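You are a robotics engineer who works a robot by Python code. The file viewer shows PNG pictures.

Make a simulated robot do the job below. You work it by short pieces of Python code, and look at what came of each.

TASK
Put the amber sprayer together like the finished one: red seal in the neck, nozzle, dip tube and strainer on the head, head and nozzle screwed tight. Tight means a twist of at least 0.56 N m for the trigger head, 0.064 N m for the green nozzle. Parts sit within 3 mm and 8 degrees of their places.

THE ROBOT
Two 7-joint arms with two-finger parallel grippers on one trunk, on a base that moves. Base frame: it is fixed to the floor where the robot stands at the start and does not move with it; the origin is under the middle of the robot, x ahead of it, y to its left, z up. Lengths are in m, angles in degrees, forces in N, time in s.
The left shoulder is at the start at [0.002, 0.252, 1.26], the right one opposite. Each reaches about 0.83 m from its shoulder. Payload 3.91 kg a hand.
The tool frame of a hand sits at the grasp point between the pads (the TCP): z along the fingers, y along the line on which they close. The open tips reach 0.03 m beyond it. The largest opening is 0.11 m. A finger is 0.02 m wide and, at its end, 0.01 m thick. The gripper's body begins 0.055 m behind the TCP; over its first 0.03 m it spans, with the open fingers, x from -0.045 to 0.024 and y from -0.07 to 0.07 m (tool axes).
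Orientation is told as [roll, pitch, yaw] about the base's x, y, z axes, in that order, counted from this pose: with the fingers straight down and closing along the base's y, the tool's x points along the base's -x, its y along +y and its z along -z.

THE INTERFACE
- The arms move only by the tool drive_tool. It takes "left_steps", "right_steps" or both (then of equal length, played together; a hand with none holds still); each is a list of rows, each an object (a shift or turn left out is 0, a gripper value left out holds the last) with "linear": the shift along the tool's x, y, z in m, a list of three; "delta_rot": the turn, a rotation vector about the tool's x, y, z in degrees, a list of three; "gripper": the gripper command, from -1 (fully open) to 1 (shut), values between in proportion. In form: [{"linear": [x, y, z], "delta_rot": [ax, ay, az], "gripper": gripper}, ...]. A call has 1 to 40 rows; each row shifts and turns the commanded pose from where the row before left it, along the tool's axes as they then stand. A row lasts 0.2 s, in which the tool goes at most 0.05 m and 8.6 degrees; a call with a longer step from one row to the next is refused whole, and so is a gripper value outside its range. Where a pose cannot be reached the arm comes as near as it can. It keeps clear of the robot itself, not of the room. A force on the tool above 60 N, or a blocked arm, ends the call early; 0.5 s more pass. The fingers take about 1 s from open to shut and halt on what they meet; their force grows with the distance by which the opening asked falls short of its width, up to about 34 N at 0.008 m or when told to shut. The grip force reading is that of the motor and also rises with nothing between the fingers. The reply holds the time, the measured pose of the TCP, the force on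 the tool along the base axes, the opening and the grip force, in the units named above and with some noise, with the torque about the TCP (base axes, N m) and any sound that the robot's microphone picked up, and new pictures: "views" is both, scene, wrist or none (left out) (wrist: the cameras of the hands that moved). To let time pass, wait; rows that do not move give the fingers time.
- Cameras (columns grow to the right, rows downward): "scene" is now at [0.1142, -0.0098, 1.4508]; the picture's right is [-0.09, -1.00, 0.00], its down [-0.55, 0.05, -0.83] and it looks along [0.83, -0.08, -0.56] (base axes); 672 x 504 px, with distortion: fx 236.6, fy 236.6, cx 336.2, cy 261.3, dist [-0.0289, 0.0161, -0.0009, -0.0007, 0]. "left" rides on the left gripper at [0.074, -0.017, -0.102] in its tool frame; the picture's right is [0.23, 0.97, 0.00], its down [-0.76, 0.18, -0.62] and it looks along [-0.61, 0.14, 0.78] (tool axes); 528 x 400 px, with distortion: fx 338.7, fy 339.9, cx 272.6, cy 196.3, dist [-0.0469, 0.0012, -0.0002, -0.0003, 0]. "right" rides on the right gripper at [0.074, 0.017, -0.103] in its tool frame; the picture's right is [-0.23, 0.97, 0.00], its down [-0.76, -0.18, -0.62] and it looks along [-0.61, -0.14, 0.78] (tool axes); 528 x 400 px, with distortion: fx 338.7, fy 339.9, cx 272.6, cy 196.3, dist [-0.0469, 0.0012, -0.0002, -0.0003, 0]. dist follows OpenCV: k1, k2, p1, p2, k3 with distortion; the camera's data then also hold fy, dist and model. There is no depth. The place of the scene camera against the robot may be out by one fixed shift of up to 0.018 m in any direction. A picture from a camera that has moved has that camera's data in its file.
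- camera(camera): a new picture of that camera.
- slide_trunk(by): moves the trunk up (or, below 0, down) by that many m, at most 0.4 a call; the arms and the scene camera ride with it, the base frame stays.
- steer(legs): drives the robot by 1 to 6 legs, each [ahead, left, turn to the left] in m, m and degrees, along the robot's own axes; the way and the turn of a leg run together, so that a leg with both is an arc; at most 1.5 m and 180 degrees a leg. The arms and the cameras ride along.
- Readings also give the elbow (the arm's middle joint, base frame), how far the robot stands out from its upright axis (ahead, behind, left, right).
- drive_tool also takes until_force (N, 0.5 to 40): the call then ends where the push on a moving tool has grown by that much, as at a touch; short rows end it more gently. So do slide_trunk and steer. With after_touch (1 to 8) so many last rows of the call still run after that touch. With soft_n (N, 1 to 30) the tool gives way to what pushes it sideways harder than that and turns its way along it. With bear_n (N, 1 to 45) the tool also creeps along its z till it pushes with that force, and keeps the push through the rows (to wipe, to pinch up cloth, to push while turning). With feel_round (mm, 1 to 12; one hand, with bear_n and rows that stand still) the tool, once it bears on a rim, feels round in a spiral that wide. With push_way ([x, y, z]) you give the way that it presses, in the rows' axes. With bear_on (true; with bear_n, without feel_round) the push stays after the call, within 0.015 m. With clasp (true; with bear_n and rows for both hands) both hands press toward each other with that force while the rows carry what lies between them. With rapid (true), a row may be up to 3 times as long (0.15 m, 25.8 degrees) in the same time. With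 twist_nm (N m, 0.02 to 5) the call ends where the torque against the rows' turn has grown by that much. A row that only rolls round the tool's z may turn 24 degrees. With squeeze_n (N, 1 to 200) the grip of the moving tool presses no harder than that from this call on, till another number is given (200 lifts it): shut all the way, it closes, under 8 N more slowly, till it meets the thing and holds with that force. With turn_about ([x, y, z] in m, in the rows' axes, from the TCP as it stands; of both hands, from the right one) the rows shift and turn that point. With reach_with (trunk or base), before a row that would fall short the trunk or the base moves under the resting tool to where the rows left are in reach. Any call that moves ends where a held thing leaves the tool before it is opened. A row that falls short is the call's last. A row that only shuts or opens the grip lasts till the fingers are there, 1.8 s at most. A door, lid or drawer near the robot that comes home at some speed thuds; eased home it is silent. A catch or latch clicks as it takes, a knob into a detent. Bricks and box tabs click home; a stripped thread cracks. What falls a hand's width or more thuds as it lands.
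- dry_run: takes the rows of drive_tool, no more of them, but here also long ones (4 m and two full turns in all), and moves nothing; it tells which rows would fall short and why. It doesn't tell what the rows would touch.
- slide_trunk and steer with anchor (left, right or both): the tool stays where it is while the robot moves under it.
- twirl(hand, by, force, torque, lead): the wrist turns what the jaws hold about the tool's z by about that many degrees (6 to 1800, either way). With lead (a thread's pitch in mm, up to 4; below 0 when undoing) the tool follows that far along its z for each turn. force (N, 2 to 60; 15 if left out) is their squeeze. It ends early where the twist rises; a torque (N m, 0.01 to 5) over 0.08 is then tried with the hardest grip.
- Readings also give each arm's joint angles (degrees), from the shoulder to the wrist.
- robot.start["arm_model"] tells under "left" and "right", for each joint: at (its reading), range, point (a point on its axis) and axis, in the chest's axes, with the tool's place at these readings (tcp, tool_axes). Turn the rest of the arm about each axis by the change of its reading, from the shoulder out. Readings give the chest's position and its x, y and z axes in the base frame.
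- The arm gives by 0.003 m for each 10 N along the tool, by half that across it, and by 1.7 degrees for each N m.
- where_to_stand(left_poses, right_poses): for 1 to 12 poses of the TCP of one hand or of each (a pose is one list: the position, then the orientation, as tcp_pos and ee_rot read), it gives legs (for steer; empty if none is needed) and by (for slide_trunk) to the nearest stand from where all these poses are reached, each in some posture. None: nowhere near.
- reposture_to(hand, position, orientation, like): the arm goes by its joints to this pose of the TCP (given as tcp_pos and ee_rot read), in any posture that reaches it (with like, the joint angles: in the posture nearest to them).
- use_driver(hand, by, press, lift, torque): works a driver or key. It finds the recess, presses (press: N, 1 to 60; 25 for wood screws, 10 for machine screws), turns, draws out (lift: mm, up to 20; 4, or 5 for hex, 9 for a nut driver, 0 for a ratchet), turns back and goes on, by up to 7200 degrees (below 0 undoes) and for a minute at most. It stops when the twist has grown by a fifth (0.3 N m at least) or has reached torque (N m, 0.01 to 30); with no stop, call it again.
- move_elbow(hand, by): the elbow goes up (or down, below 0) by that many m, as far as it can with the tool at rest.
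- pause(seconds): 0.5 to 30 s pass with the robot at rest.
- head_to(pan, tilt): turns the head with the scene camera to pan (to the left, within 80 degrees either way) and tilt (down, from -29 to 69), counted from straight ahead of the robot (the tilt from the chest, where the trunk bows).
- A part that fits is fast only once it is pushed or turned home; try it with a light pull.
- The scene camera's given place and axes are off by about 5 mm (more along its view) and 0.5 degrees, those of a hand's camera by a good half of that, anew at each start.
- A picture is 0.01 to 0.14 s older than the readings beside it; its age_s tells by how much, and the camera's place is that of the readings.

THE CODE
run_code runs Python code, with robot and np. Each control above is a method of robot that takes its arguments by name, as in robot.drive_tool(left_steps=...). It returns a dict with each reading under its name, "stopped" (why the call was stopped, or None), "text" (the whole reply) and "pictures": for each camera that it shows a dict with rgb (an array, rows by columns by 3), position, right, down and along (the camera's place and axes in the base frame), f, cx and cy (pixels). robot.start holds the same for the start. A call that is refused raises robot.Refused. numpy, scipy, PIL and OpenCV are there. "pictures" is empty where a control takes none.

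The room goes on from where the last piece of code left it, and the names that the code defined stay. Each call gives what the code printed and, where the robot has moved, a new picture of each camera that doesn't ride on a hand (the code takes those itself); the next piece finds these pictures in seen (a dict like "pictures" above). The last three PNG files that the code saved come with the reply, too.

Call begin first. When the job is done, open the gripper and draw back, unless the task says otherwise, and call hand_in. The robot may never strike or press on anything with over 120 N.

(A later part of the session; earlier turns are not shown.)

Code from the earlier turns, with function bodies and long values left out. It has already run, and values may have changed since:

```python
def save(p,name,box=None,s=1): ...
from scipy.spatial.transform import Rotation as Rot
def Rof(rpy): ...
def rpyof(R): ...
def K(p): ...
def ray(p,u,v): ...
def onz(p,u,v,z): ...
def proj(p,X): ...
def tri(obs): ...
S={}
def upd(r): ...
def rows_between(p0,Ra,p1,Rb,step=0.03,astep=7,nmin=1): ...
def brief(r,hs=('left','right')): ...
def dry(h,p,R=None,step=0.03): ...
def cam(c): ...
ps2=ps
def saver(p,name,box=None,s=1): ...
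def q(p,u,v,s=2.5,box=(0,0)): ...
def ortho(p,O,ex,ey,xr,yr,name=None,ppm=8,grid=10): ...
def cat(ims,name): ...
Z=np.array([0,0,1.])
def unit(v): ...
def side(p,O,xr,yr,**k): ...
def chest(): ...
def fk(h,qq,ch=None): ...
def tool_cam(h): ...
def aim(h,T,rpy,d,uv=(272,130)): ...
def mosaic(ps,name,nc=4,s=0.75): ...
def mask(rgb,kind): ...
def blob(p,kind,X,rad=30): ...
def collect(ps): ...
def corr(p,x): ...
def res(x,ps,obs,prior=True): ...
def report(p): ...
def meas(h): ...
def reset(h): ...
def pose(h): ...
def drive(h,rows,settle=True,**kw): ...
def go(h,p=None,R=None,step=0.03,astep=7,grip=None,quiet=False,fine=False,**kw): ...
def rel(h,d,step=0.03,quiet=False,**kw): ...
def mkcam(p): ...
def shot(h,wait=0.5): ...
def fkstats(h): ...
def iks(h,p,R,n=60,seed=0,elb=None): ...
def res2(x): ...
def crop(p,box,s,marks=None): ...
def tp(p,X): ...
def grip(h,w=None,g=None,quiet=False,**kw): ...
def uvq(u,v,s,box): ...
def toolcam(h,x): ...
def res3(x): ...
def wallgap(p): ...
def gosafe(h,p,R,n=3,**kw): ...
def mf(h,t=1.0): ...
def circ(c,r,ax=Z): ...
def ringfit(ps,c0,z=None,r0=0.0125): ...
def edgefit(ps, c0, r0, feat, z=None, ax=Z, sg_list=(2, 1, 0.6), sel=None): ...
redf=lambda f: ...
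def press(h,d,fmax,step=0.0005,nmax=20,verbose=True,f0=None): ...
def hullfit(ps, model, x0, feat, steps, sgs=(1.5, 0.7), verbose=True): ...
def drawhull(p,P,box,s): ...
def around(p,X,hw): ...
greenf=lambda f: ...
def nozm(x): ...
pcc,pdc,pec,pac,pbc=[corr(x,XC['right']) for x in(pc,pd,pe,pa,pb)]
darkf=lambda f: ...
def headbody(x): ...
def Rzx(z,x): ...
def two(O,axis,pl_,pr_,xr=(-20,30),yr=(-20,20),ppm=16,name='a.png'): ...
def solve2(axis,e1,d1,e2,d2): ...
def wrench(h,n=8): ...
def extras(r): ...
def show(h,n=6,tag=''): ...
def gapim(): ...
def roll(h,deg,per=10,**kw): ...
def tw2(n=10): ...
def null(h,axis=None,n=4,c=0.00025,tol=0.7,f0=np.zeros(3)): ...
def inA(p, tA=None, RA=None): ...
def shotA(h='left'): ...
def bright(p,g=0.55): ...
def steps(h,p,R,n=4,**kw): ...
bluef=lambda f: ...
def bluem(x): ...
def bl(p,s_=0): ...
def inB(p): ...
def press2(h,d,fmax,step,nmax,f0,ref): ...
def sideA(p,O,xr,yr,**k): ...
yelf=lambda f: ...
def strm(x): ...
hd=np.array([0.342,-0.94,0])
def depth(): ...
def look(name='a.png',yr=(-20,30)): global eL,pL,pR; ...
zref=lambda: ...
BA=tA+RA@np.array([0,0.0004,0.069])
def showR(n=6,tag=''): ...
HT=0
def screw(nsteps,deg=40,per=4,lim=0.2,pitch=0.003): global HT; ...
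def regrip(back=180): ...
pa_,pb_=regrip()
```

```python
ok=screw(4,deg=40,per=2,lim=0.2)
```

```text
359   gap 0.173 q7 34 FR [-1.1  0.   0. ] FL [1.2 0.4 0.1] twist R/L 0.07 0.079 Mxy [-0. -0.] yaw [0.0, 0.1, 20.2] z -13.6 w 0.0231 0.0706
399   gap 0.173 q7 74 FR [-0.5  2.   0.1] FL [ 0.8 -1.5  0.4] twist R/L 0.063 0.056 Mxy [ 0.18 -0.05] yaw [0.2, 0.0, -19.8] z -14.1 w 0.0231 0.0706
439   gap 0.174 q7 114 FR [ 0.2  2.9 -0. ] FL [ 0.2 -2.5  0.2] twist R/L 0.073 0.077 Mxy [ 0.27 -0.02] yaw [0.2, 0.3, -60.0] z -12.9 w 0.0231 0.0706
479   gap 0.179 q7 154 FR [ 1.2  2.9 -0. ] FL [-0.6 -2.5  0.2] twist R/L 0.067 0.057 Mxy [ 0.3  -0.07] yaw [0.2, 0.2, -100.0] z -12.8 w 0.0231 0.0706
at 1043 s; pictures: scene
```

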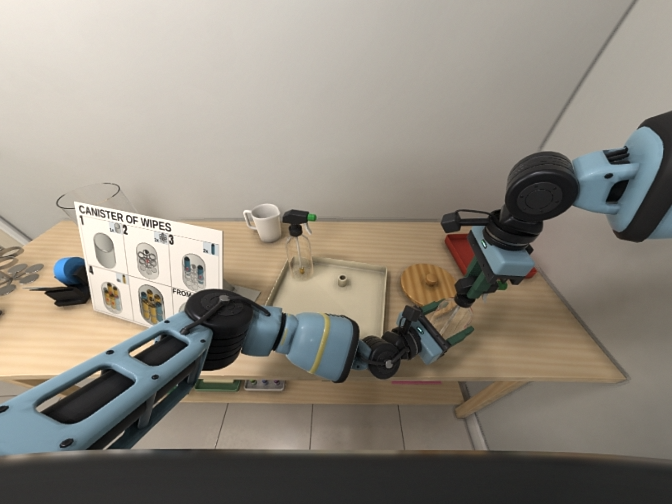

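```python
null('right',axis=Z,c=0.0003,tol=1.0)
pa_,pb_=regrip()
if pb_ is not None: ok=screw(6,deg=30,per=2,lim=0.2)
```

```text
nulled [0.5 0.2 0. ]
nulled [ 0.9 -0.1  0. ]
regripped gap 0.169 q7 -24 FR [ 0.5 -0.   0.1] FL [-0.2  0.1 -0.1] twist R/L 0.023 0.032 Mxy [0.02 0.03] yaw [-0.3, 0.0, 80.5] z -13.2 w 0.023 0.0706
509   gap 0.167 q7 5 FR [ 0.4 -0.3  2.7] FL [ 0.2  0.1 -0.3] twist R/L 0.067 0.072 Mxy [0.01 0.03] yaw [-0.2, 0.0, 50.5] z -13.3 w 0.023 0.0706
539   gap 0.173 q7 35 FR [0.7 0.1 0.2] FL [-0.8 -0.2 -0.1] twist R/L 0.083 0.055 Mxy [0.01 0.01] yaw [-0.1, -0.1, 20.4] z -12.8 w 0.023 0.0706
569   gap 0.173 q7 64 FR [0.5 0.  0.4] FL [-0.6  0.4  0.1] twist R/L 0.043 0.093 Mxy [0.03 0.02] yaw [-0.2, 0.0, -9.6] z -13.5 w 0.023 0.0706
599   gap 0.173 q7 94 FR [-0.2 -0.7  0. ] FL [0.3 0.8 0.1] twist R/L 0.02 0.056 Mxy [-0.04 -0.01] yaw [-0.1, 0.2, -39.5] z -13.7 w 0.023 0.0705
628   gap 0.179 q7 124 FR [-0.4 -1.2 -0.1] FL [0.3 1.8 0. ] twist R/L 0.073 0.066 Mxy [0.01 0.01] yaw [-0.2, -0.1, -69.4] z -13.2 w 0.023 0.0705
658   gap 0.180 q7 154 FR [-0.9 -1.8  2.7] FL [1.1 1.6 0.1] twist R/L 0.103 0.089 Mxy [0.02 0.  ] yaw [-0.1, -0.2, -99.5] z -15.1 w 0.023 0.0705
at 1096 s; pictures: scene
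```

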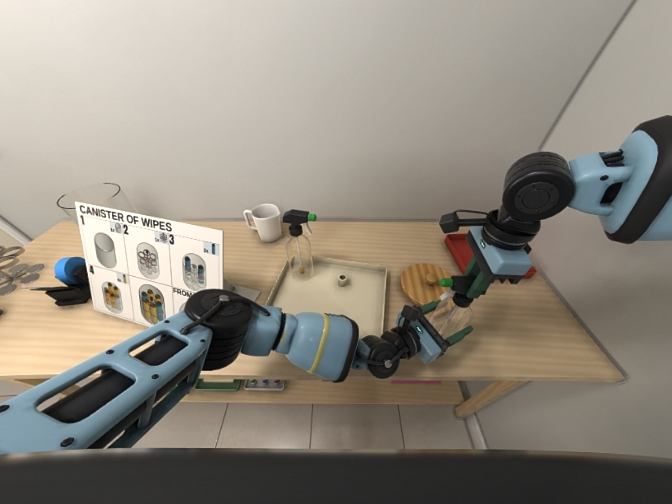

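```python
null('right',axis=Z,c=0.0003,tol=1.0)
pa_,pb_=regrip()
def tighten(target,deg,nmax):
    global HT
    for k in range(nmax):
        y0=S['right_ee_rot'][2];n=int(np.ceil(deg))
        r=drive('right',[{'delta_rot':[0,0,deg/n],'linear':[0,0,0.003*deg/n/360]}]*n)
        HT+=(y0-S['right_ee_rot'][2]+180)%360-180
        F,a,b=showR(3,'%.1f %s %s'%(HT,r['stopped'] or '',extras(r) or ''))
        if r['stopped'] or (a+b)/2>target:return
if pb_ is not None: tighten(0.3,4,16)
```

```text
nulled [-0.4 -0.1  0. ]
nulled [-0.1  0.1  0. ]
regripped gap 0.167 q7 -24 FR [-0.1  0.2  0.1] FL [0.4 0.2 0.3] twist R/L 0.057 0.048 Mxy [0.04 0.  ] yaw [0.2, 0.1, 80.4] z -15.2 w 0.0232 0.0705
662.7   FR [-0.1  1.  -0.2] FL [-0.  -0.9  0.1] twist R/L 0.053 0.064 Mxy [-0.03  0.02] yaw [0.1, 0.1, 76.6] z -14.7 w 0.0232 0.0705
666.7   FR [-0.3  1.3  0. ] FL [-0.  -0.9  0.1] twist R/L 0.04 0.043 Mxy [0.02 0.01] yaw [0.2, -0.1, 72.6] z -14.9 w 0.0232 0.0705
670.6   FR [-0.2  0.1  0.1] FL [ 0.3 -0.6 -0. ] twist R/L 0.033 0.021 Mxy [-0.06  0.01] yaw [0.2, 0.1, 68.7] z -15.3 w 0.0232 0.0705
674.8   FR [-0.6  0.   0.2] FL [ 0.5 -0.4 -0.2] twist R/L 0.067 0.033 Mxy [-0.05 -0.02] yaw [0.2, 0.1, 64.5] z -15.0 w 0.0232 0.0705
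678.9   FR [0.1 0.8 0. ] FL [ 0.  -0.6  0. ] twist R/L 0.07 0.098 Mxy [-0.01  0.01] yaw [0.3, 0.1, 60.4] z -15.1 w 0.0232 0.0705
682.4   FR [-0.   0.5  0.2] FL [ 0.2 -0.7  0.1] twist R/L 0.083 0.103 Mxy [-0.02 -0.  ] yaw [0.4, -0.1, 56.9] z -15.6 w 0.0232 0.0705
686.5   FR [-1.1  0.6 -0.1] FL [ 1.4 -0.6  0.1] twist R/L 0.103 0.098 Mxy [-0.    0.19] yaw [0.1, 0.1, 52.7] z -15.3 w 0.0231 0.0705
690.3   FR [-0.8  0.8  0.2] FL [ 1.4 -1.   0.1] twist R/L 0.14 0.153 Mxy [-0.02 -0.01] yaw [0.3, 0.1, 48.9] z -15.3 w 0.0231 0.0705
694.0   FR [-1.2  1.   0. ] FL [ 0.8 -1.  -0.2] twist R/L 0.173 0.174 Mxy [0.02 0.04] yaw [0.3, 0.0, 45.1] z -16.2 w 0.0231 0.0705
697.8   FR [-1.   1.   0.4] FL [ 1.2 -0.8 -0.1] twist R/L 0.207 0.215 Mxy [0.04 0.01] yaw [0.4, 0.0, 41.2] z -15.9 w 0.0232 0.0705
701.5   FR [-1.2  1.7  0.1] FL [ 1.2 -1.9  0.1] twist R/L 0.257 0.222 Mxy [0.12 0.16] yaw [0.3, -0.3, 37.3] z -16.1 w 0.0232 0.0705
705.3   FR [-1.8  0.3  0. ] FL [ 1.6 -0.8  0. ] twist R/L 0.25 0.245 Mxy [0.02 0.08] yaw [0.4, 0.1, 33.3] z -16.2 w 0.0232 0.0705
709.1   FR [-1.6  1.5  0.5] FL [ 1.7 -1.6 -0. ] twist R/L 0.287 0.301 Mxy [0.12 0.18] yaw [0.3, -0.1, 29.1] z -15.5 w 0.0232 0.0705
712.6   FR [-1.7  1.5  0.3] FL [ 1.7 -1.7 -0.1] twist R/L 0.35 0.373 Mxy [0.09 0.11] yaw [0.6, 0.1, 24.9] z -16.5 w 0.0232 0.0705
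at 1153 s; pictures: scene
```

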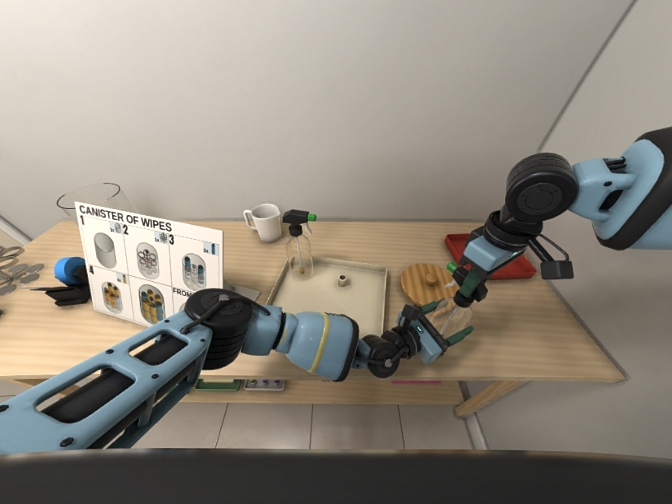

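```python
null('right',axis=Z,c=0.0003,tol=1.0)
tighten(0.55,4,8)
null('right',axis=Z,c=0.0003,tol=1.2)
tighten(0.73,3,10)
showR(12,'final')
```

```text
nulled [-0.7 -1.1  0. ]
715.8   FR [-0.2  0.2 -0.1] FL [ 0.1 -0.2  0. ] twist R/L 0.373 0.374 Mxy [-0.02  0.01] yaw [0.3, 0.0, 21.2] z -16.2 w 0.0232 0.0705
719.1   FR [-0.3  0.1  0.1] FL [ 0.2  0.1 -0.1] twist R/L 0.423 0.412 Mxy [-0.02  0.01] yaw [0.2, 0.1, 17.3] z -16.5 w 0.0232 0.0705
722.6   FR [-0.3  0.1  0. ] FL [-0.2  0.   0.1] twist R/L 0.383 0.395 Mxy [0.01 0.01] yaw [0.1, 0.0, 13.3] z -16.5 w 0.0232 0.0704
726.1   FR [0.3 0.8 0. ] FL [-1.  -0.6  0.1] twist R/L 0.447 0.442 Mxy [0.06 0.  ] yaw [0.2, 0.0, 9.3] z -16.6 w 0.0232 0.0704
729.3   FR [0.5 1.8 0.4] FL [-0.7 -1.2 -0.1] twist R/L 0.48 0.529 Mxy [0.11 0.02] yaw [0.2, -0.2, 5.4] z -16.2 w 0.0232 0.0704
732.7   FR [0.2 1.  0.1] FL [-0.2 -1.2  0.1] twist R/L 0.563 0.574 Mxy [0.02 0.02] yaw [0.3, 0.1, 1.3] z -16.6 w 0.0232 0.0704
nulled [0. 1. 0.]
734.5   FR [-0.3  0.5  0.1] FL [-0.2 -0.3  0.1] twist R/L 0.61 0.624 Mxy [0.01 0.02] yaw [0.2, -0.1, -1.4] z -16.3 w 0.0232 0.0704
736.8   FR [0.3 0.3 0.2] FL [-0.5  0.3  0. ] twist R/L 0.637 0.633 Mxy [ 0.02 -0.01] yaw [0.2, 0.1, -4.5] z -16.6 w 0.0233 0.0704
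739.2   FR [-0.4  0.6  0.2] FL [-0.  -0.7 -0.1] twist R/L 0.647 0.674 Mxy [ 0.04 -0.01] yaw [0.3, 0.0, -7.6] z -16.6 w 0.0233 0.0704
741.3   FR [-0.5  0.7  0.1] FL [ 0.1 -0.5  0.1] twist R/L 0.683 0.712 Mxy [0.01 0.02] yaw [0.2, 0.0, -10.4] z -16.6 w 0.0233 0.0704
743.4   FR [-0.2  0.2  0.2] FL [ 0.  -0.1  0.1] twist R/L 0.737 0.773 Mxy [0.01 0.02] yaw [0.1, 0.0, -13.4] z -16.7 w 0.0233 0.0704
final FR [0.2 0.5 0.1] FL [-0.8 -0.2  0. ] twist R/L 0.452 0.476 Mxy [-0.02 -0.01] yaw [0.2, 0.0, -13.9] z -16.7 w 0.0233 0.0704
at 1195 s; pictures: scene
```

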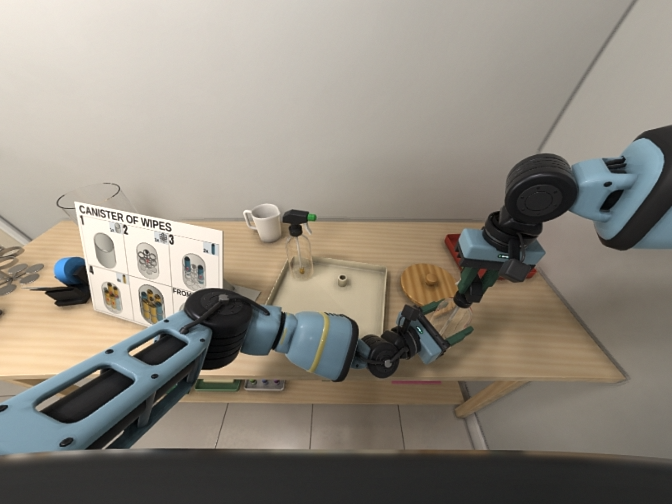

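```python
for k in range(4):
    F,a,b=showR(3,'unload')
    if abs(a+b)/2<0.08:break
    drive('right',[{'delta_rot':[0,0,-float(np.clip((a+b)/2*2.5,-1,1))]}])
y_un=S['right_ee_rot'][2]
grip('right',0.032,quiet=True);c1=shot('right',2)
grip('right',g=1,squeeze_n=6,quiet=True);grip('right',g=1,squeeze_n=200,quiet=True);showR(3,'regrip')
for k in range(8):
    r=drive('right',[{'delta_rot':[0,0,0.6]}]);F,a,b=showR(2,'test %d %s'%(k,extras(r) or ''))
    if (a+b)/2>0.66:break
for k in range(5):
    drive('right',[{'delta_rot':[0,0,-float(np.clip((a+b)/2*2.5,-1,1))]}])
    F,a,b=showR(3,'unload')
    if abs(a+b)/2<0.08:break
print('head moved',y_un-S['right_ee_rot'][2])
```

```text
unload FR [ 0.3  0.5 -0.3] FL [-0.9 -0.4  0.1] twist R/L 0.437 0.434 Mxy [-0.01 -0.03] yaw [0.2, 0.0, -13.9] z -16.7 w 0.0233 0.0704
unload FR [0.5 0.2 0.1] FL [-0.6 -0.  -0. ] twist R/L 0.177 0.187 Mxy [-0.01 -0.01] yaw [0.1, -0.1, -13.3] z -16.4 w 0.0233 0.0704
unload FR [ 0.4  0.2 -0.2] FL [-0.8  0.1 -0.1] twist R/L 0.06 0.083 Mxy [-0.04 -0.01] yaw [0.2, -0.1, -13.0] z -16.2 w 0.0233 0.0704
regrip FR [0.3 0.7 0. ] FL [-0.7 -0.5  0.2] twist R/L 0.023 0.038 Mxy [0. 0.] yaw [0.2, -0.1, -12.9] z -16.5 w 0.0237 0.0704
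test 0  FR [0.5 0.3 0. ] FL [-0.3 -0.9  0.1] twist R/L 0.155 0.169 Mxy [ 0.   -0.02] yaw [0.2, -0.1, -13.0] z -16.5 w 0.0237 0.0704
test 1  FR [-0.1  0.   0.2] FL [ 0.5 -0.3 -0.2] twist R/L 0.4 0.374 Mxy [-0.02 -0.  ] yaw [0.0, -0.1, -13.5] z -16.5 w 0.0237 0.0704
test 2  FR [-0.4 -0.2  0.2] FL [ 0.6 -0.1  0. ] twist R/L 0.46 0.455 Mxy [-0.02  0.  ] yaw [0.0, 0.0, -13.7] z -16.2 w 0.0237 0.0704
test 3  FR [-0.3  0.1  0.4] FL [ 0.4 -0.2  0.2] twist R/L 0.555 0.548 Mxy [0.   0.01] yaw [0.0, 0.0, -14.4] z -16.2 w 0.0237 0.0704
test 4  FR [-0.2 -0.2  0.2] FL [ 0.1 -0.5  0.1] twist R/L 0.565 0.589 Mxy [0.03 0.  ] yaw [0.1, -0.1, -15.0] z -16.2 w 0.0237 0.0704
test 5  FR [-0.1 -0.2  0.2] FL [-0.   0.   0.3] twist R/L 0.56 0.59 Mxy [-0.  0.] yaw [0.1, 0.0, -15.7] z -16.2 w 0.0237 0.0704
test 6  FR [ 0.1 -0.   0.3] FL [-0.2 -0.  -0. ] twist R/L 0.585 0.588 Mxy [-0.01 -0.  ] yaw [0.2, 0.0, -16.2] z -16.2 w 0.0237 0.0704
test 7  FR [ 0.   0.2 -0.2] FL [-0.2  0.2 -0.1] twist R/L 0.56 0.599 Mxy [ 0.   -0.02] yaw [0.1, 0.0, -16.7] z -16.2 w 0.0237 0.0704
unload FR [0.7 1.3 0.4] FL [-1.4 -1.1  0.1] twist R/L 0.253 0.264 Mxy [ 0.1  -0.03] yaw [0.2, -0.1, -16.2] z -16.2 w 0.0237 0.0704
unload FR [ 0.9  1.1 -0.1] FL [-1.8 -0.8  0.2] twist R/L 0.117 0.157 Mxy [-0.02 -0.01] yaw [0.2, -0.1, -16.0] z -16.3 w 0.0237 0.0704
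unload FR [0.8 0.6 0. ] FL [-1.7 -0.4  0.3] twist R/L 0.083 0.13 Mxy [-0.01 -0.01] yaw [0.2, -0.1, -15.9] z -16.3 w 0.0237 0.0704
unload FR [ 1.   0.5 -0. ] FL [-1.6 -0.4  0.6] twist R/L -0.073 -0.066 Mxy [-0.05  0.  ] yaw [0.1, 0.0, -15.5] z -15.9 w 0.0237 0.0704
head moved 2.5
at 1225 s; pictures: scene
```

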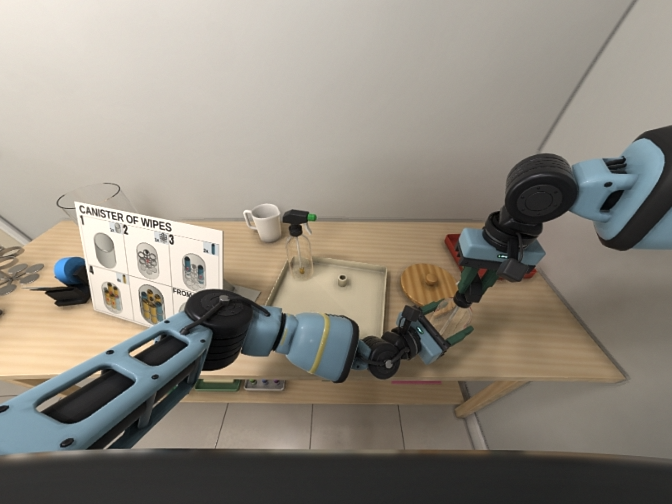

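```python
def series(deg,n=16,rows=None):
    m=rows or int(np.ceil(abs(deg)))
    r=drive('right',[{'delta_rot':[0,0,deg/m],'linear':[0,0,0.003*deg/m/360]}]*m);t0=r['t']
    out=[]
    for i in range(n+1):
        tl=np.array(S['left_tcp_pos']);b=-(np.array(S['left_moment'])+np.cross(tl-np.r_[BA[:2],0.945],S['left_force']))[2]
        out.append((round(S['t']-t0,1),S['right_moment'][2],round(b,2),S['right_ee_rot'][2],S['right_joint angles'][6],S['right_grip_width'],S['left_grip_width']))
        if extras(r):print(extras(r))
        if i<n:r=upd(robot.pause(seconds=0.5))
    return out
null('right',axis=Z,c=0.0003,tol=1.0)
l_a=shot('left');r_a=shot('right',0)
for o in series(4): print(o)
l_b=shot('left',0);r_b=shot('right',0)
mosaic([l_a,l_b,r_a,r_b],'a.png',2,1.3)
```

```text
nulled [-0.2  0.6  0. ]
(0.0, 1.0, np.float64(0.97), -17.6, 73.4, 0.0233, 0.0704)
(0.5, 0.83, np.float64(0.81), -18.1, 73.8, 0.0233, 0.0704)
(1.0, 0.7, np.float64(0.69), -18.2, 74.0, 0.0233, 0.0704)
(1.5, 0.64, np.float64(0.62), -18.2, 74.2, 0.0233, 0.0704)
(2.1, 0.53, np.float64(0.61), -18.3, 74.3, 0.0233, 0.0704)
(2.6, 0.54, np.float64(0.6), -18.5, 74.3, 0.0233, 0.0704)
(3.1, 0.52, np.float64(0.52), -18.5, 74.4, 0.0233, 0.0704)
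(3.6, 0.48, np.float64(0.53), -18.6, 74.4, 0.0233, 0.0704)
(4.1, 0.46, np.float64(0.49), -18.6, 74.4, 0.0233, 0.0704)
(4.6, 0.46, np.float64(0.49), -18.6, 74.4, 0.0233, 0.0704)
(5.1, 0.47, np.float64(0.48), -18.6, 74.5, 0.0233, 0.0704)
(5.6, 0.44, np.float64(0.49), -18.6, 74.5, 0.0233, 0.0704)
(6.1, 0.46, np.float64(0.47), -18.6, 74.5, 0.0233, 0.0704)
(6.6, 0.47, np.float64(0.44), -18.6, 74.5, 0.0233, 0.0704)
(7.1, 0.43, np.float64(0.52), -18.6, 74.5, 0.0233, 0.0704)
(7.7, 0.42, np.float64(0.46), -18.6, 74.5, 0.0233, 0.0704)
(8.2, 0.44, np.float64(0.49), -18.6, 74.5, 0.0233, 0.0704)
at 1238 s; pictures: scene, a.png
```

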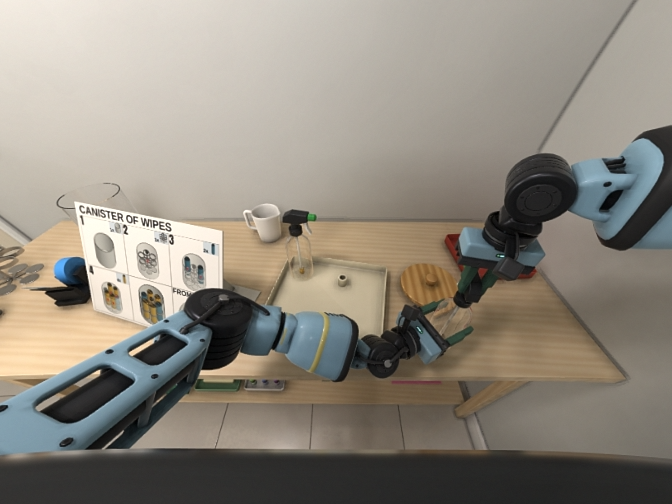

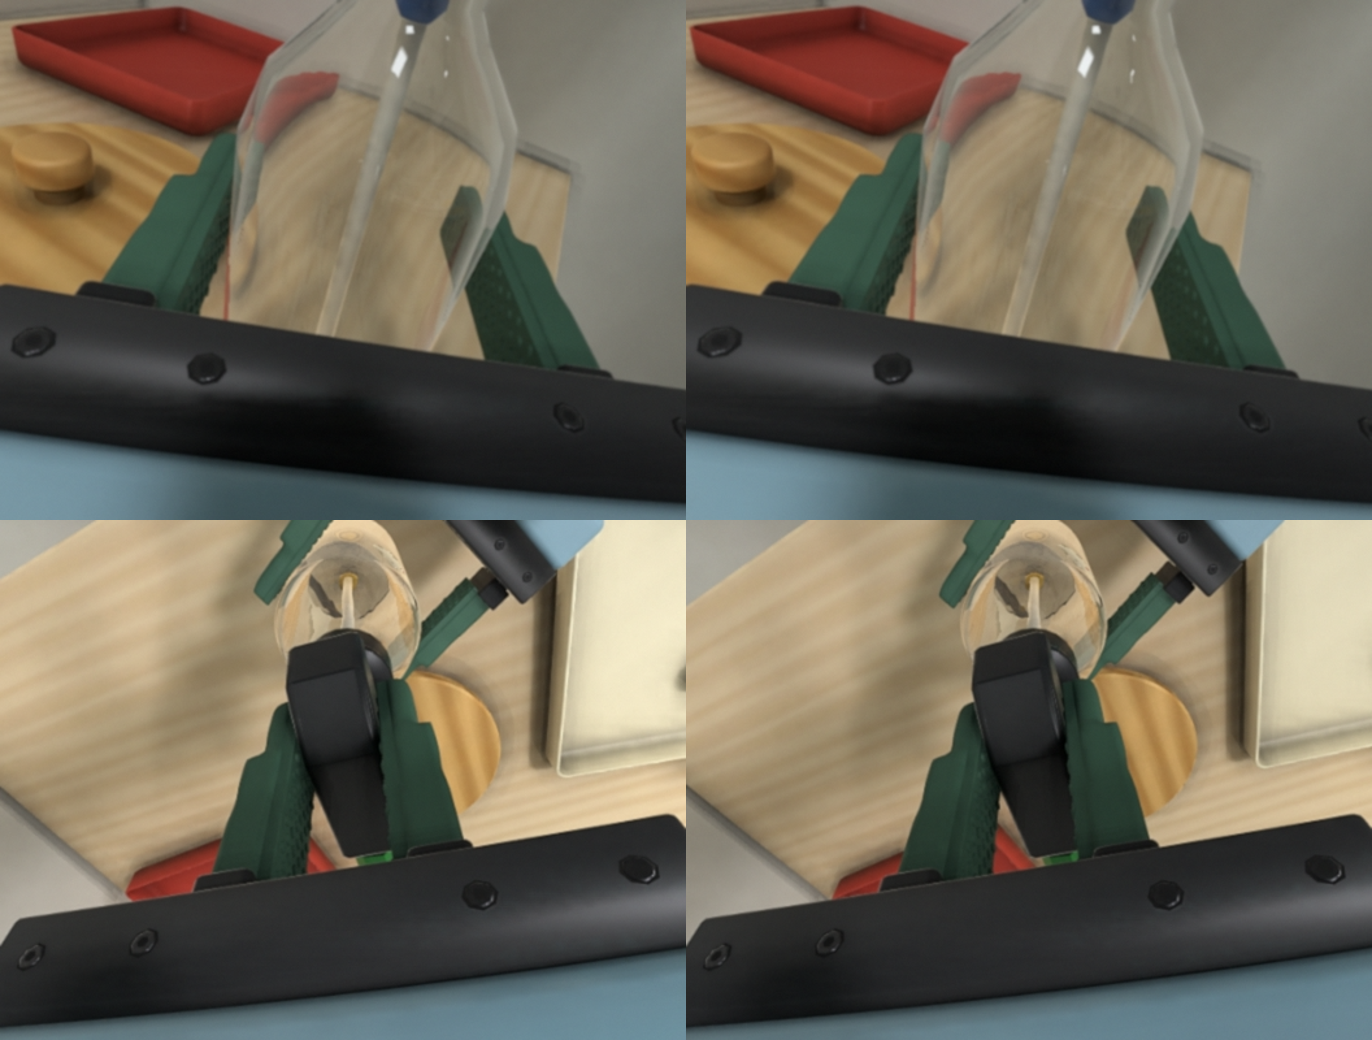

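```python
def slow(deg):
    r=drive('right',[{'delta_rot':[0,0,deg/40],'linear':[0,0,0.003*deg/40/360]}]*40)
    print('  moving twist',r['right_moment'][2],'F',r['right_force'],'yaw',r['right_ee_rot'][2],r['stopped'] or '',extras(r) or '');return r
def settled():
    upd(robot.pause(seconds=8));F,a,b=showR(8,'SETTLED');return (a+b)/2
for j in range(2):
    for i in range(3):
        r=slow(3.5)
        if r['stopped'] or 'heard' in r or r['right_moment'][2]>1.05:break
    st=settled();null('right',axis=Z,c=0.0003,tol=1.3)
```

```text
moving twist 0.74 F [-2.5, -0.6, -0.3] yaw -22.0  
  moving twist 1.23 F [-2.5, -0.2, 1.2] yaw -24.3  
SETTLED FR [-2.5  0.4  0.3] FL [ 2.4 -0.4  0. ] twist R/L 1.118 1.131 Mxy [0.04 0.06] yaw [0.0, 0.2, -24.6] z -16.0 w 0.0236 0.0704
nulled [-1.1 -0.   0. ]
  moving twist 1.38 F [-0.8, -0.4, 0.3] yaw -27.7  
SETTLED FR [ 0.2 -0.2  0.1] FL [-0.2  0.1  0. ] twist R/L 1.272 1.296 Mxy [-0.03 -0.02] yaw [0.2, -0.1, -27.9] z -15.6 w 0.0247 0.0704
nulled [ 0.3 -0.4  0. ]
at 1291 s; pictures: scene
```

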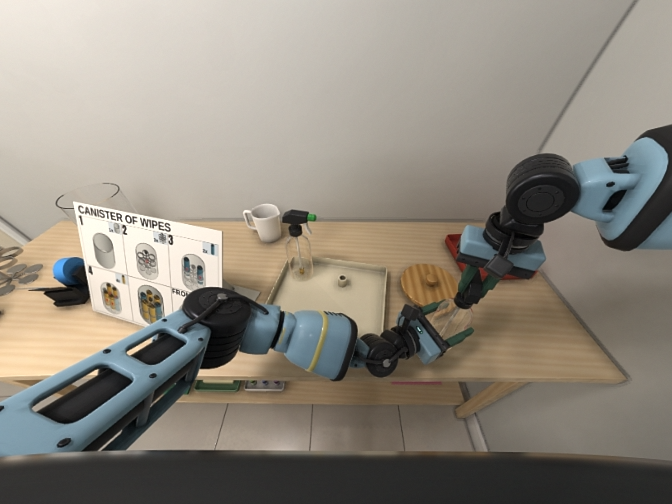

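```python
a=b=1.28
for k in range(12):
    drive('right',[{'delta_rot':[0,0,-float(np.clip((a+b)/2*2.2,-1,1.2))/2]}]*2)
    F,a,b=showR(3,'unload')
    if abs(a+b)/2<0.08:break
null('right',axis=Z,c=0.0003,tol=1.0)
r=grip('right',0.045)
rel('right',[0,0,0.05],step=0.01,quiet=True)
p=shot('right');save(p,'a.png',None,2)
print(mf('left'))
```

```text
unload FR [ 0.6 -0.4  0.3] FL [-0.2  0.5 -0.2] twist R/L 1.08 1.113 Mxy [-0.01 -0.05] yaw [0.1, -0.2, -27.6] z -15.6 w 0.0248 0.0704
unload FR [1.1 1.2 0. ] FL [-0.8 -1.1  0.2] twist R/L 0.577 0.549 Mxy [ 0.02 -0.19] yaw [0.1, -0.1, -26.8] z -15.7 w 0.0248 0.0704
unload FR [0.6 0.8 0.2] FL [-1.  -0.6  0.4] twist R/L 0.25 0.282 Mxy [0. 0.] yaw [0.1, -0.2, -26.2] z -15.7 w 0.0248 0.0704
unload FR [ 0.7  0.6 -0.2] FL [-0.9 -0.   0.5] twist R/L 0.19 0.195 Mxy [-0.01 -0.01] yaw [0.1, -0.1, -25.8] z -15.7 w 0.0247 0.0704
unload FR [0.6 0.4 0.2] FL [-1.4  0.2  0.3] twist R/L 0.157 0.168 Mxy [-0.03  0.  ] yaw [0.0, -0.3, -25.7] z -15.6 w 0.0245 0.0704
unload FR [1.6 0.8 0.1] FL [-1.7 -0.5  0.6] twist R/L 0.177 0.209 Mxy [ 0.04 -0.15] yaw [0.2, 0.0, -25.1] z -15.7 w 0.024 0.0704
unload FR [1.  0.4 0. ] FL [-1.6 -0.3  0.4] twist R/L 0.16 0.164 Mxy [-0.02  0.01] yaw [0.1, 0.0, -24.8] z -15.3 w 0.0241 0.0704
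unload FR [0.6 0.3 0.2] FL [-1.3  0.1  0.3] twist R/L 0.16 0.138 Mxy [0.01 0.04] yaw [0.1, 0.1, -24.4] z -15.3 w 0.024 0.0704
unload FR [1.  1.5 0. ] FL [-1.3 -1.2  0.6] twist R/L 0.16 0.17 Mxy [ 0.04 -0.03] yaw [0.2, -0.1, -24.1] z -16.3 w 0.024 0.0704
unload FR [ 1.9  0.7 -0.2] FL [-2.4 -0.4  0.9] twist R/L 0.167 0.149 Mxy [-0.   -0.08] yaw [0.2, -0.2, -23.8] z -15.5 w 0.0238 0.0704
unload FR [1.4 0.8 0.1] FL [-1.9 -0.3  0.5] twist R/L 0.143 0.151 Mxy [-0.    0.03] yaw [0.2, 0.1, -23.4] z -15.5 w 0.0237 0.0704
unload FR [1.5 1.5 0.1] FL [-2.  -1.3  1.1] twist R/L 0.13 0.144 Mxy [ 0.03 -0.02] yaw [0.3, 0.0, -23.3] z -15.8 w 0.0236 0.0704
nulled [-0.5 -0.2  0. ]
t=1322.4 stopped=None
 right p=[0.5813, -0.0867, 1.081] rpy=[0.0, 0.1, -22.9] F=[-1.0, -0.4, 0.6] M=[-0.01, 0.01, 0.0] w=0.0446 gf=0.1
 {'left_mean force': [0.62, 0.0, 0.52], 'right_mean force': [0.12, -0.05, 0.31], "right joints allow a turn about the tool's z of": [90.0, -250.0], 'stops so far': 1}
[0.48 0.18 0.56]
at 1325 s; pictures: scene, a.png
```

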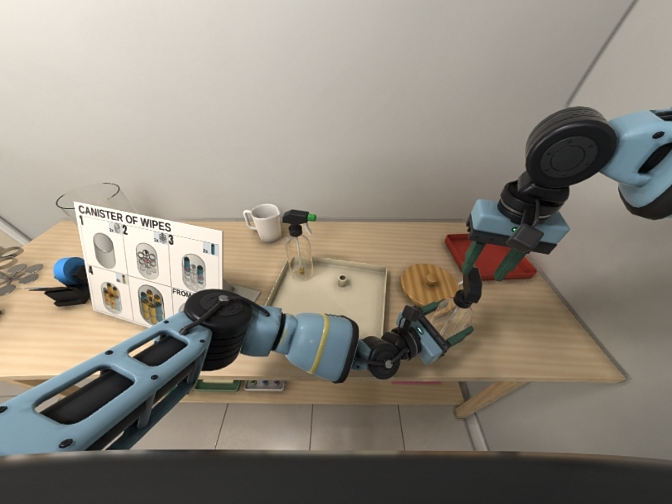

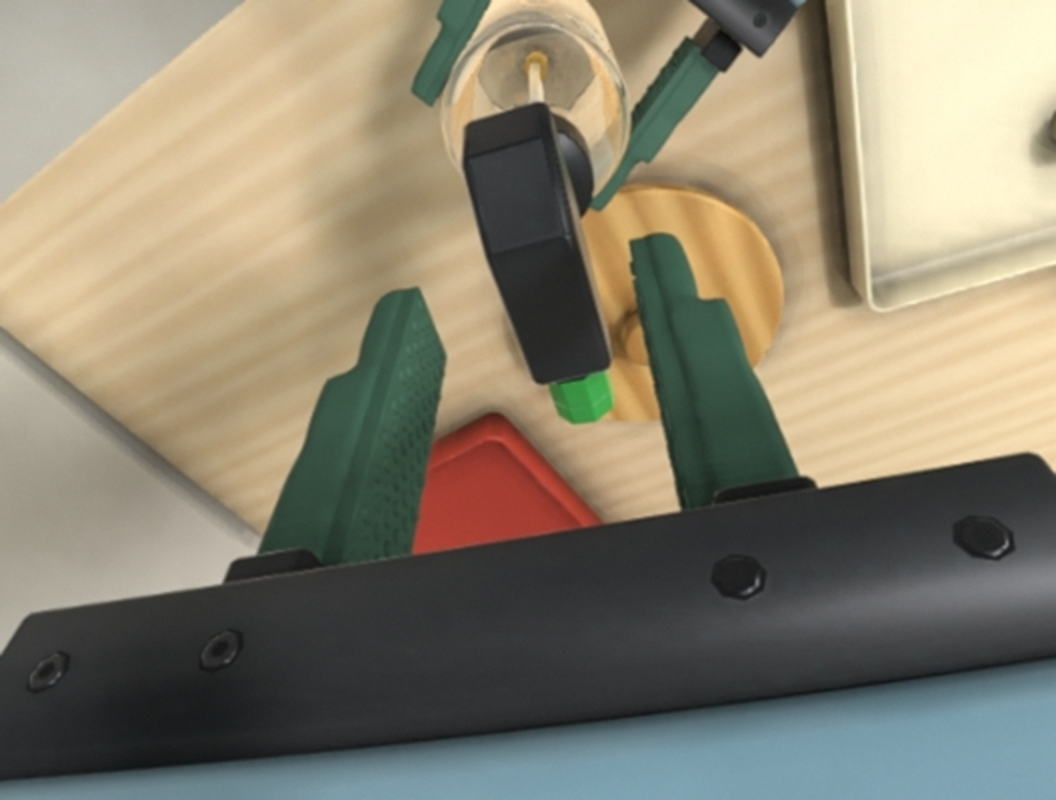

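```python
go('right',[0.56,-0.04,1.24],[0,0,-6],quiet=True,grip=-1);print(wallgap(S['right_elbow']))
null('left',c=0.0003,tol=0.8)
grip('left',0.078,quiet=True);grip('left',g=-1)
rel('left',-hd*0.085,step=0.01,quiet=True)
rel('left',[0,0,0.06],step=0.02,quiet=True)
RV=Rzx(hd*np.cos(0.25)+Z*np.sin(0.25),Z)
p,R=aim('left',np.r_[BA[:2],0.975],RV,0.36,(272,140));print(p,p-0.19*R[:,2])
```

```text
0.199585
nulled [0.6 0.2 0.4]
t=1331.9 stopped=None
 left p=[0.58, -0.0769, 0.945] rpy=[-48.9, 89.7, 61.2] F=[-0.4, -0.2, 0.2] M=[0.02, 0.04, 0.0] w=0.1099 gf=0.1
 {'left_mean force': [0.08, 0.24, -0.19], 'right_mean force': [0.15, -0.22, -0.23], "left joints allow a turn about the tool's z of": [130.0, -360.0], 'stops so far': 1}
[0.5253 0.1354 1.017 ] [0.4623 0.3084 0.97  ]
at 1335 s; pictures: scene
```

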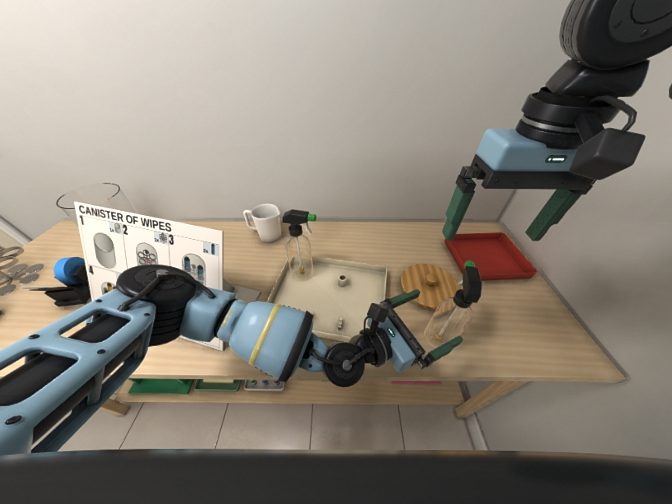

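```python
steps('left',p,R,3);e1=shot('left')
d2=unit([0.98,-0.1,0]);FB=np.array([0.8395,0.2625,0.8545])
RV2=Rzx(d2*np.cos(0.25)+Z*np.sin(0.25),Z)
save(e1,'b.png',None,2)
O1=np.r_[BA[:2],0.847]
cat([side(e1,O1,(-45,65),(-10,245),ppm=4,grid=10),side(pec,FB,(-45,65),(-10,245),ppm=4,grid=10),side(pdc,FB,(-45,65),(-10,245),ppm=4,grid=10),side(pcc,FB,(-45,65),(-10,245),ppm=4,grid=10)],'a.png')
```

```text
elbow [0.5248, 0.5763, 1.1135] [69.3, 32.0, -119.8, 117.3, -86.7, -52.8, -44.5]
at 1339 s; pictures: scene, b.png, a.png
```

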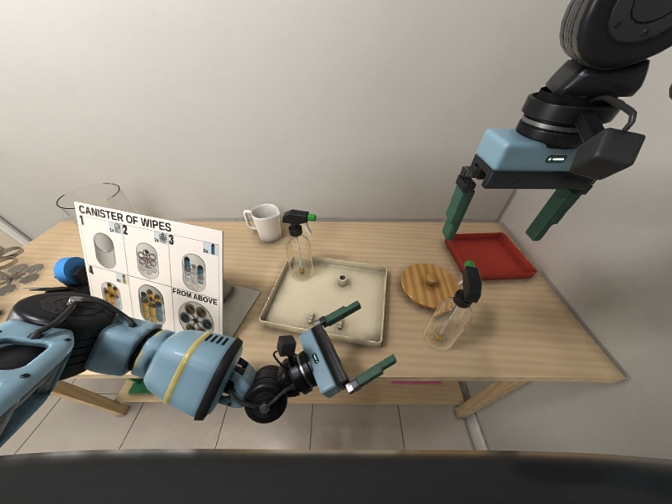

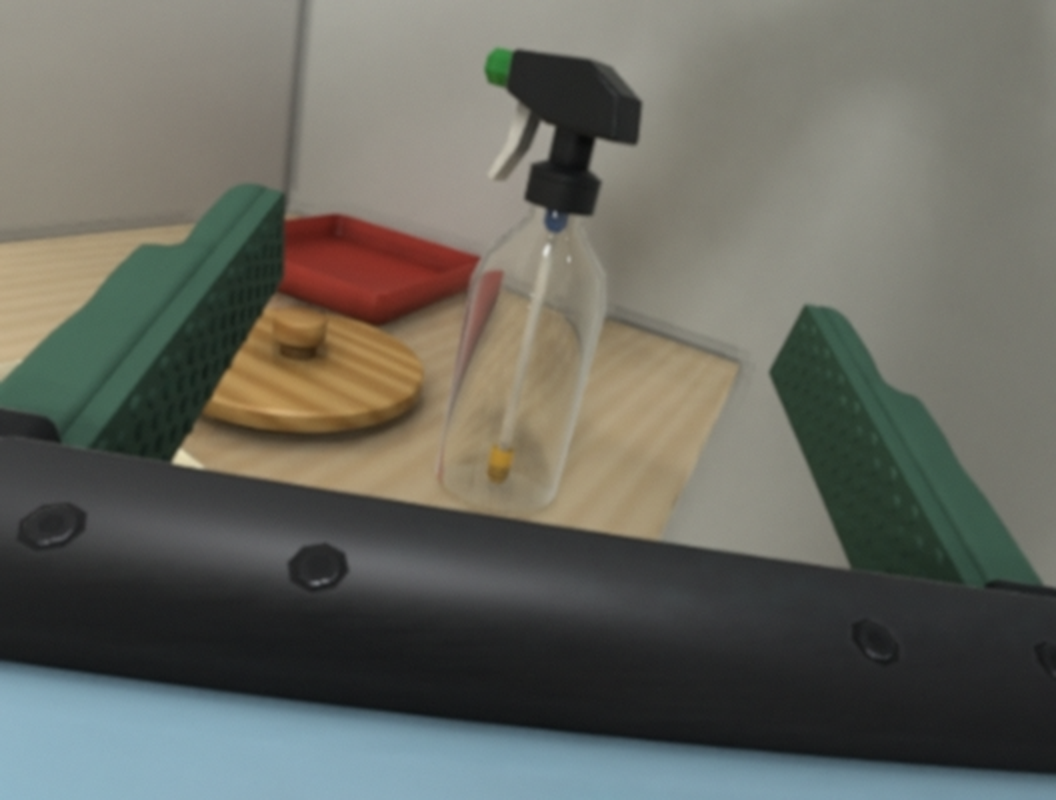

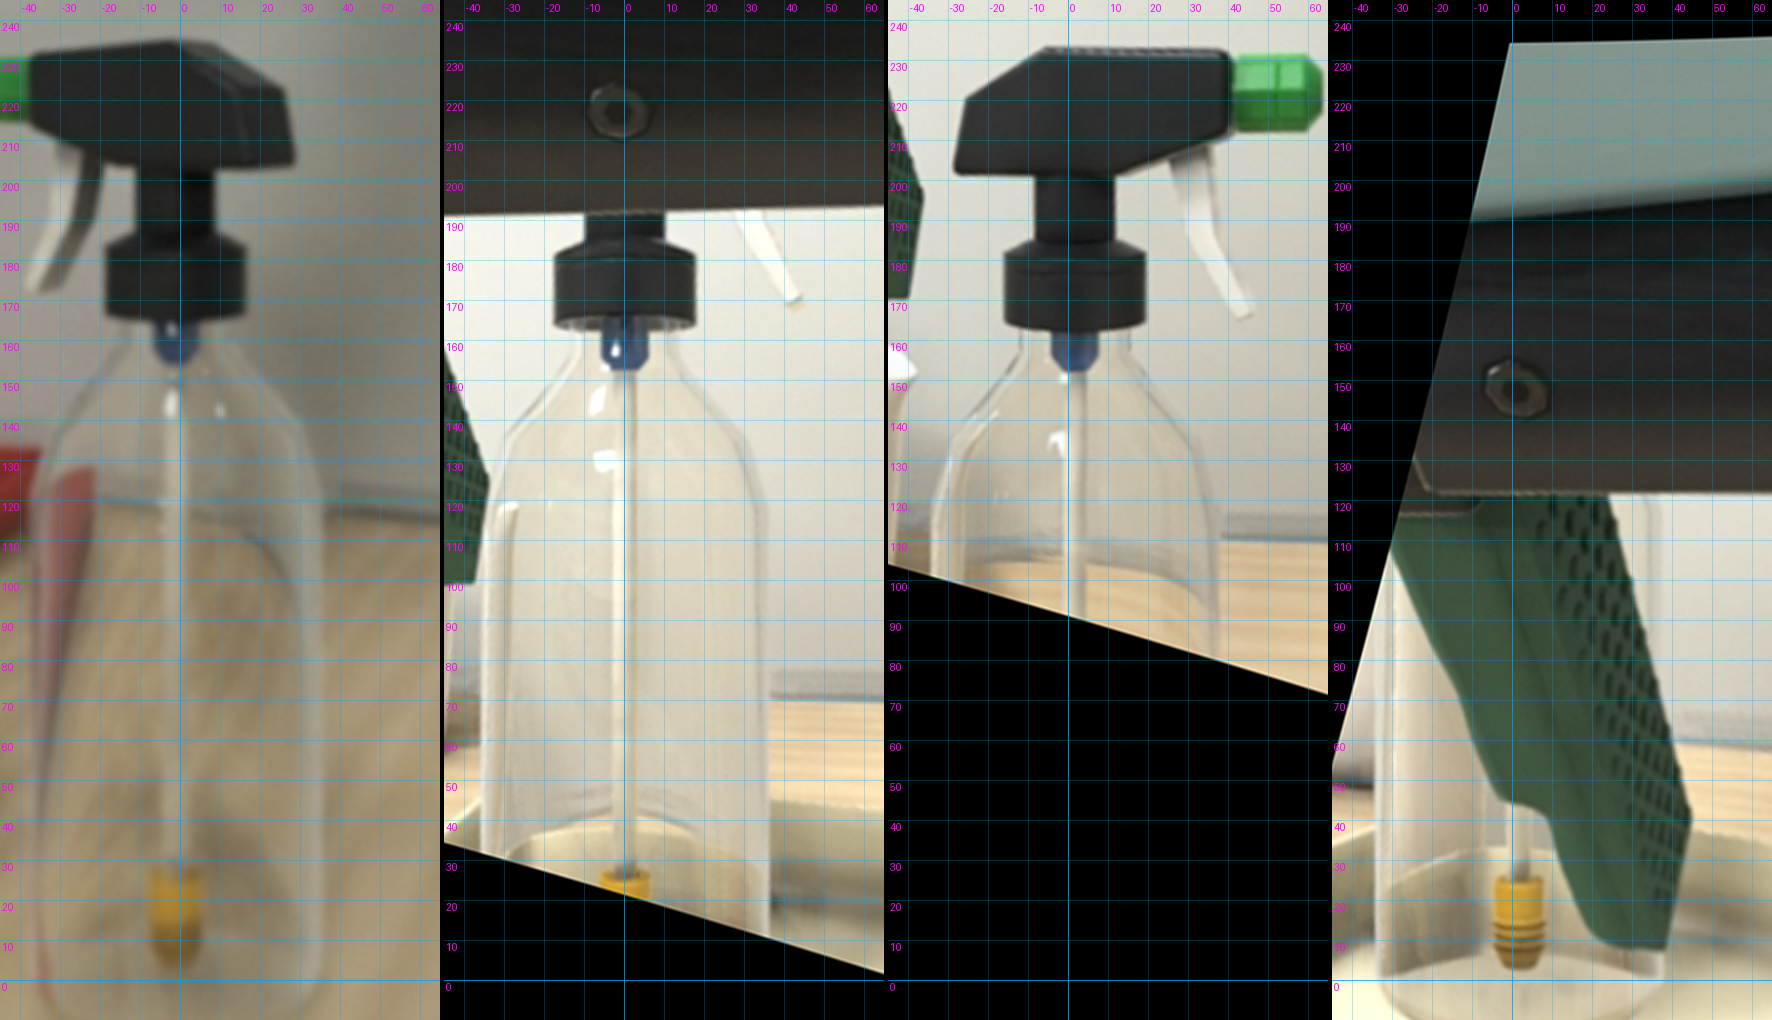

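```python
steps('left',[0.52,0.2,1.13],Rzx(hd,Z),2)
r=upd(robot.pause(seconds=3));brief(r)
ps=shot('scene',0)
# features seen early on, projected into the present picture
pts={'sign foot':[0.6048,0.4581,0.8521],'sign top':[0.7383,0.4014,1.1172],'fin nozzle':[0.8205,0.2042,1.0743]}
for k,X in pts.items(): print(k,proj(ps2,X)[0].round(1),proj(ps,X)[0].round(1))
cat([crop(ps2,(200,170,480,350),3,proj(ps2,list(pts.values()))),crop(ps,(200,180,500,360),3,proj(ps,list(pts.values())))],'a.png')
```

```text
!! SHORT left 0.0045 0.6
 elbow [0.5083, 0.6618, 1.2274] [91.8, 50.5, -120.9, 143.8, -54.5, -38.4, -60.9]
t=1344.3 stopped=None
 left p=[0.5206, 0.1997, 1.1255] rpy=[-175.5, 89.3, -65.7] F=[-0.5, -0.8, 0.4] M=[-0.03, 0.03, -0.01] w=0.1099 gf=0.0
 right p=[0.5601, -0.0394, 1.2401] rpy=[-0.1, -0.2, -6.5] F=[-0.2, 0.1, 0.3] M=[-0.01, 0.01, 0.01] w=0.1101 gf=0.0
 {'left_mean force': [0.01, -0.1, -0.01], 'right_mean force': [0.09, -0.08, 0.08], 'stops so far': 1}
sign foot [224.  334.1] [216.6 355.6]
sign top [223.7 221.1] [214.7 237.5]
fin nozzle [310.7 211.8] [309.  224.9]
at 1344 s; pictures: scene, a.png
```

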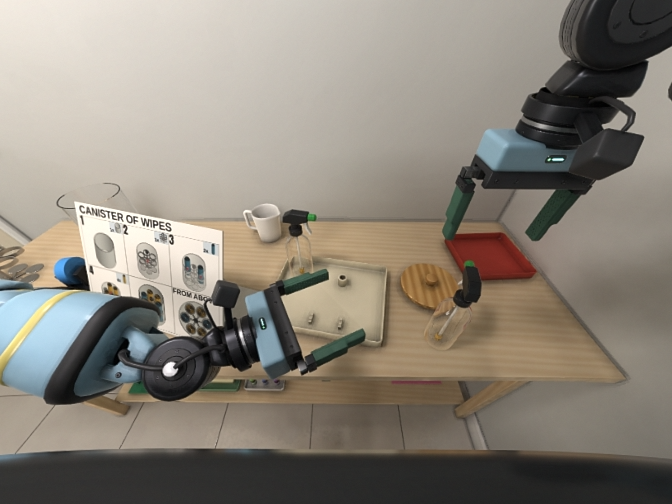

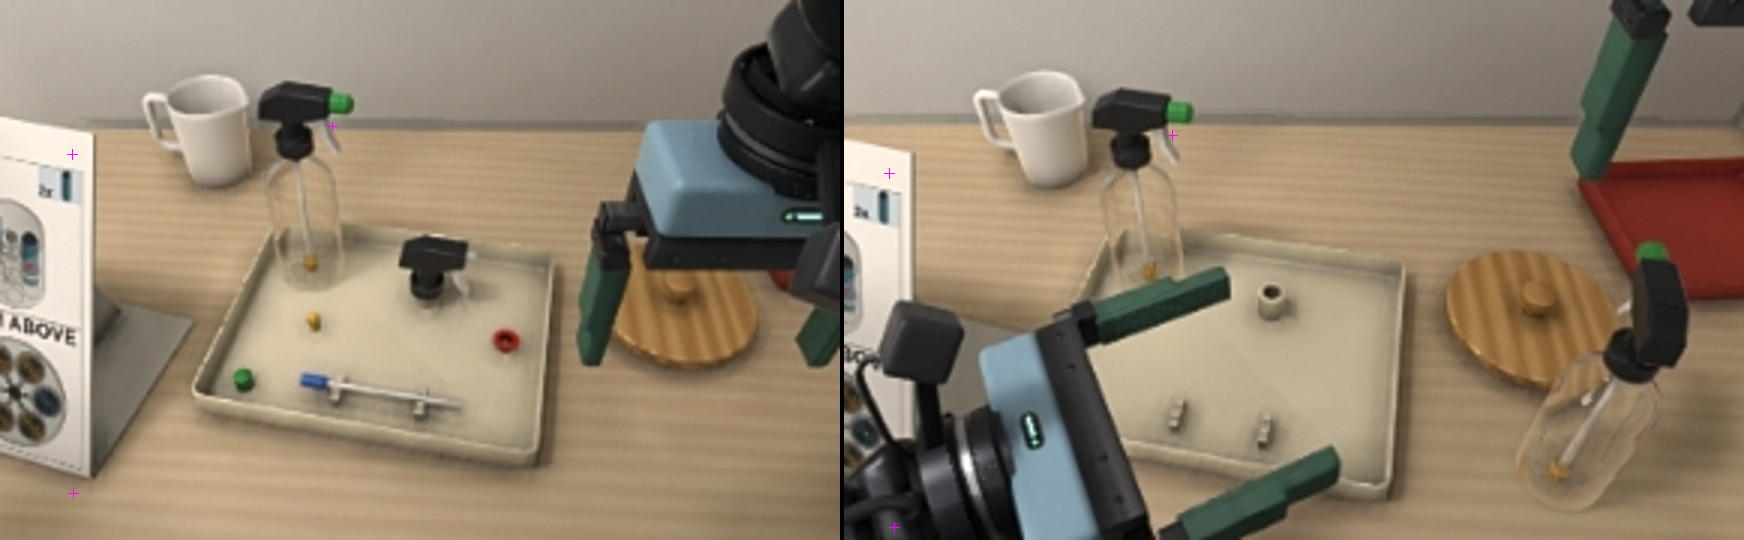

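Request:
hand_in()

```text
Handed in.
```

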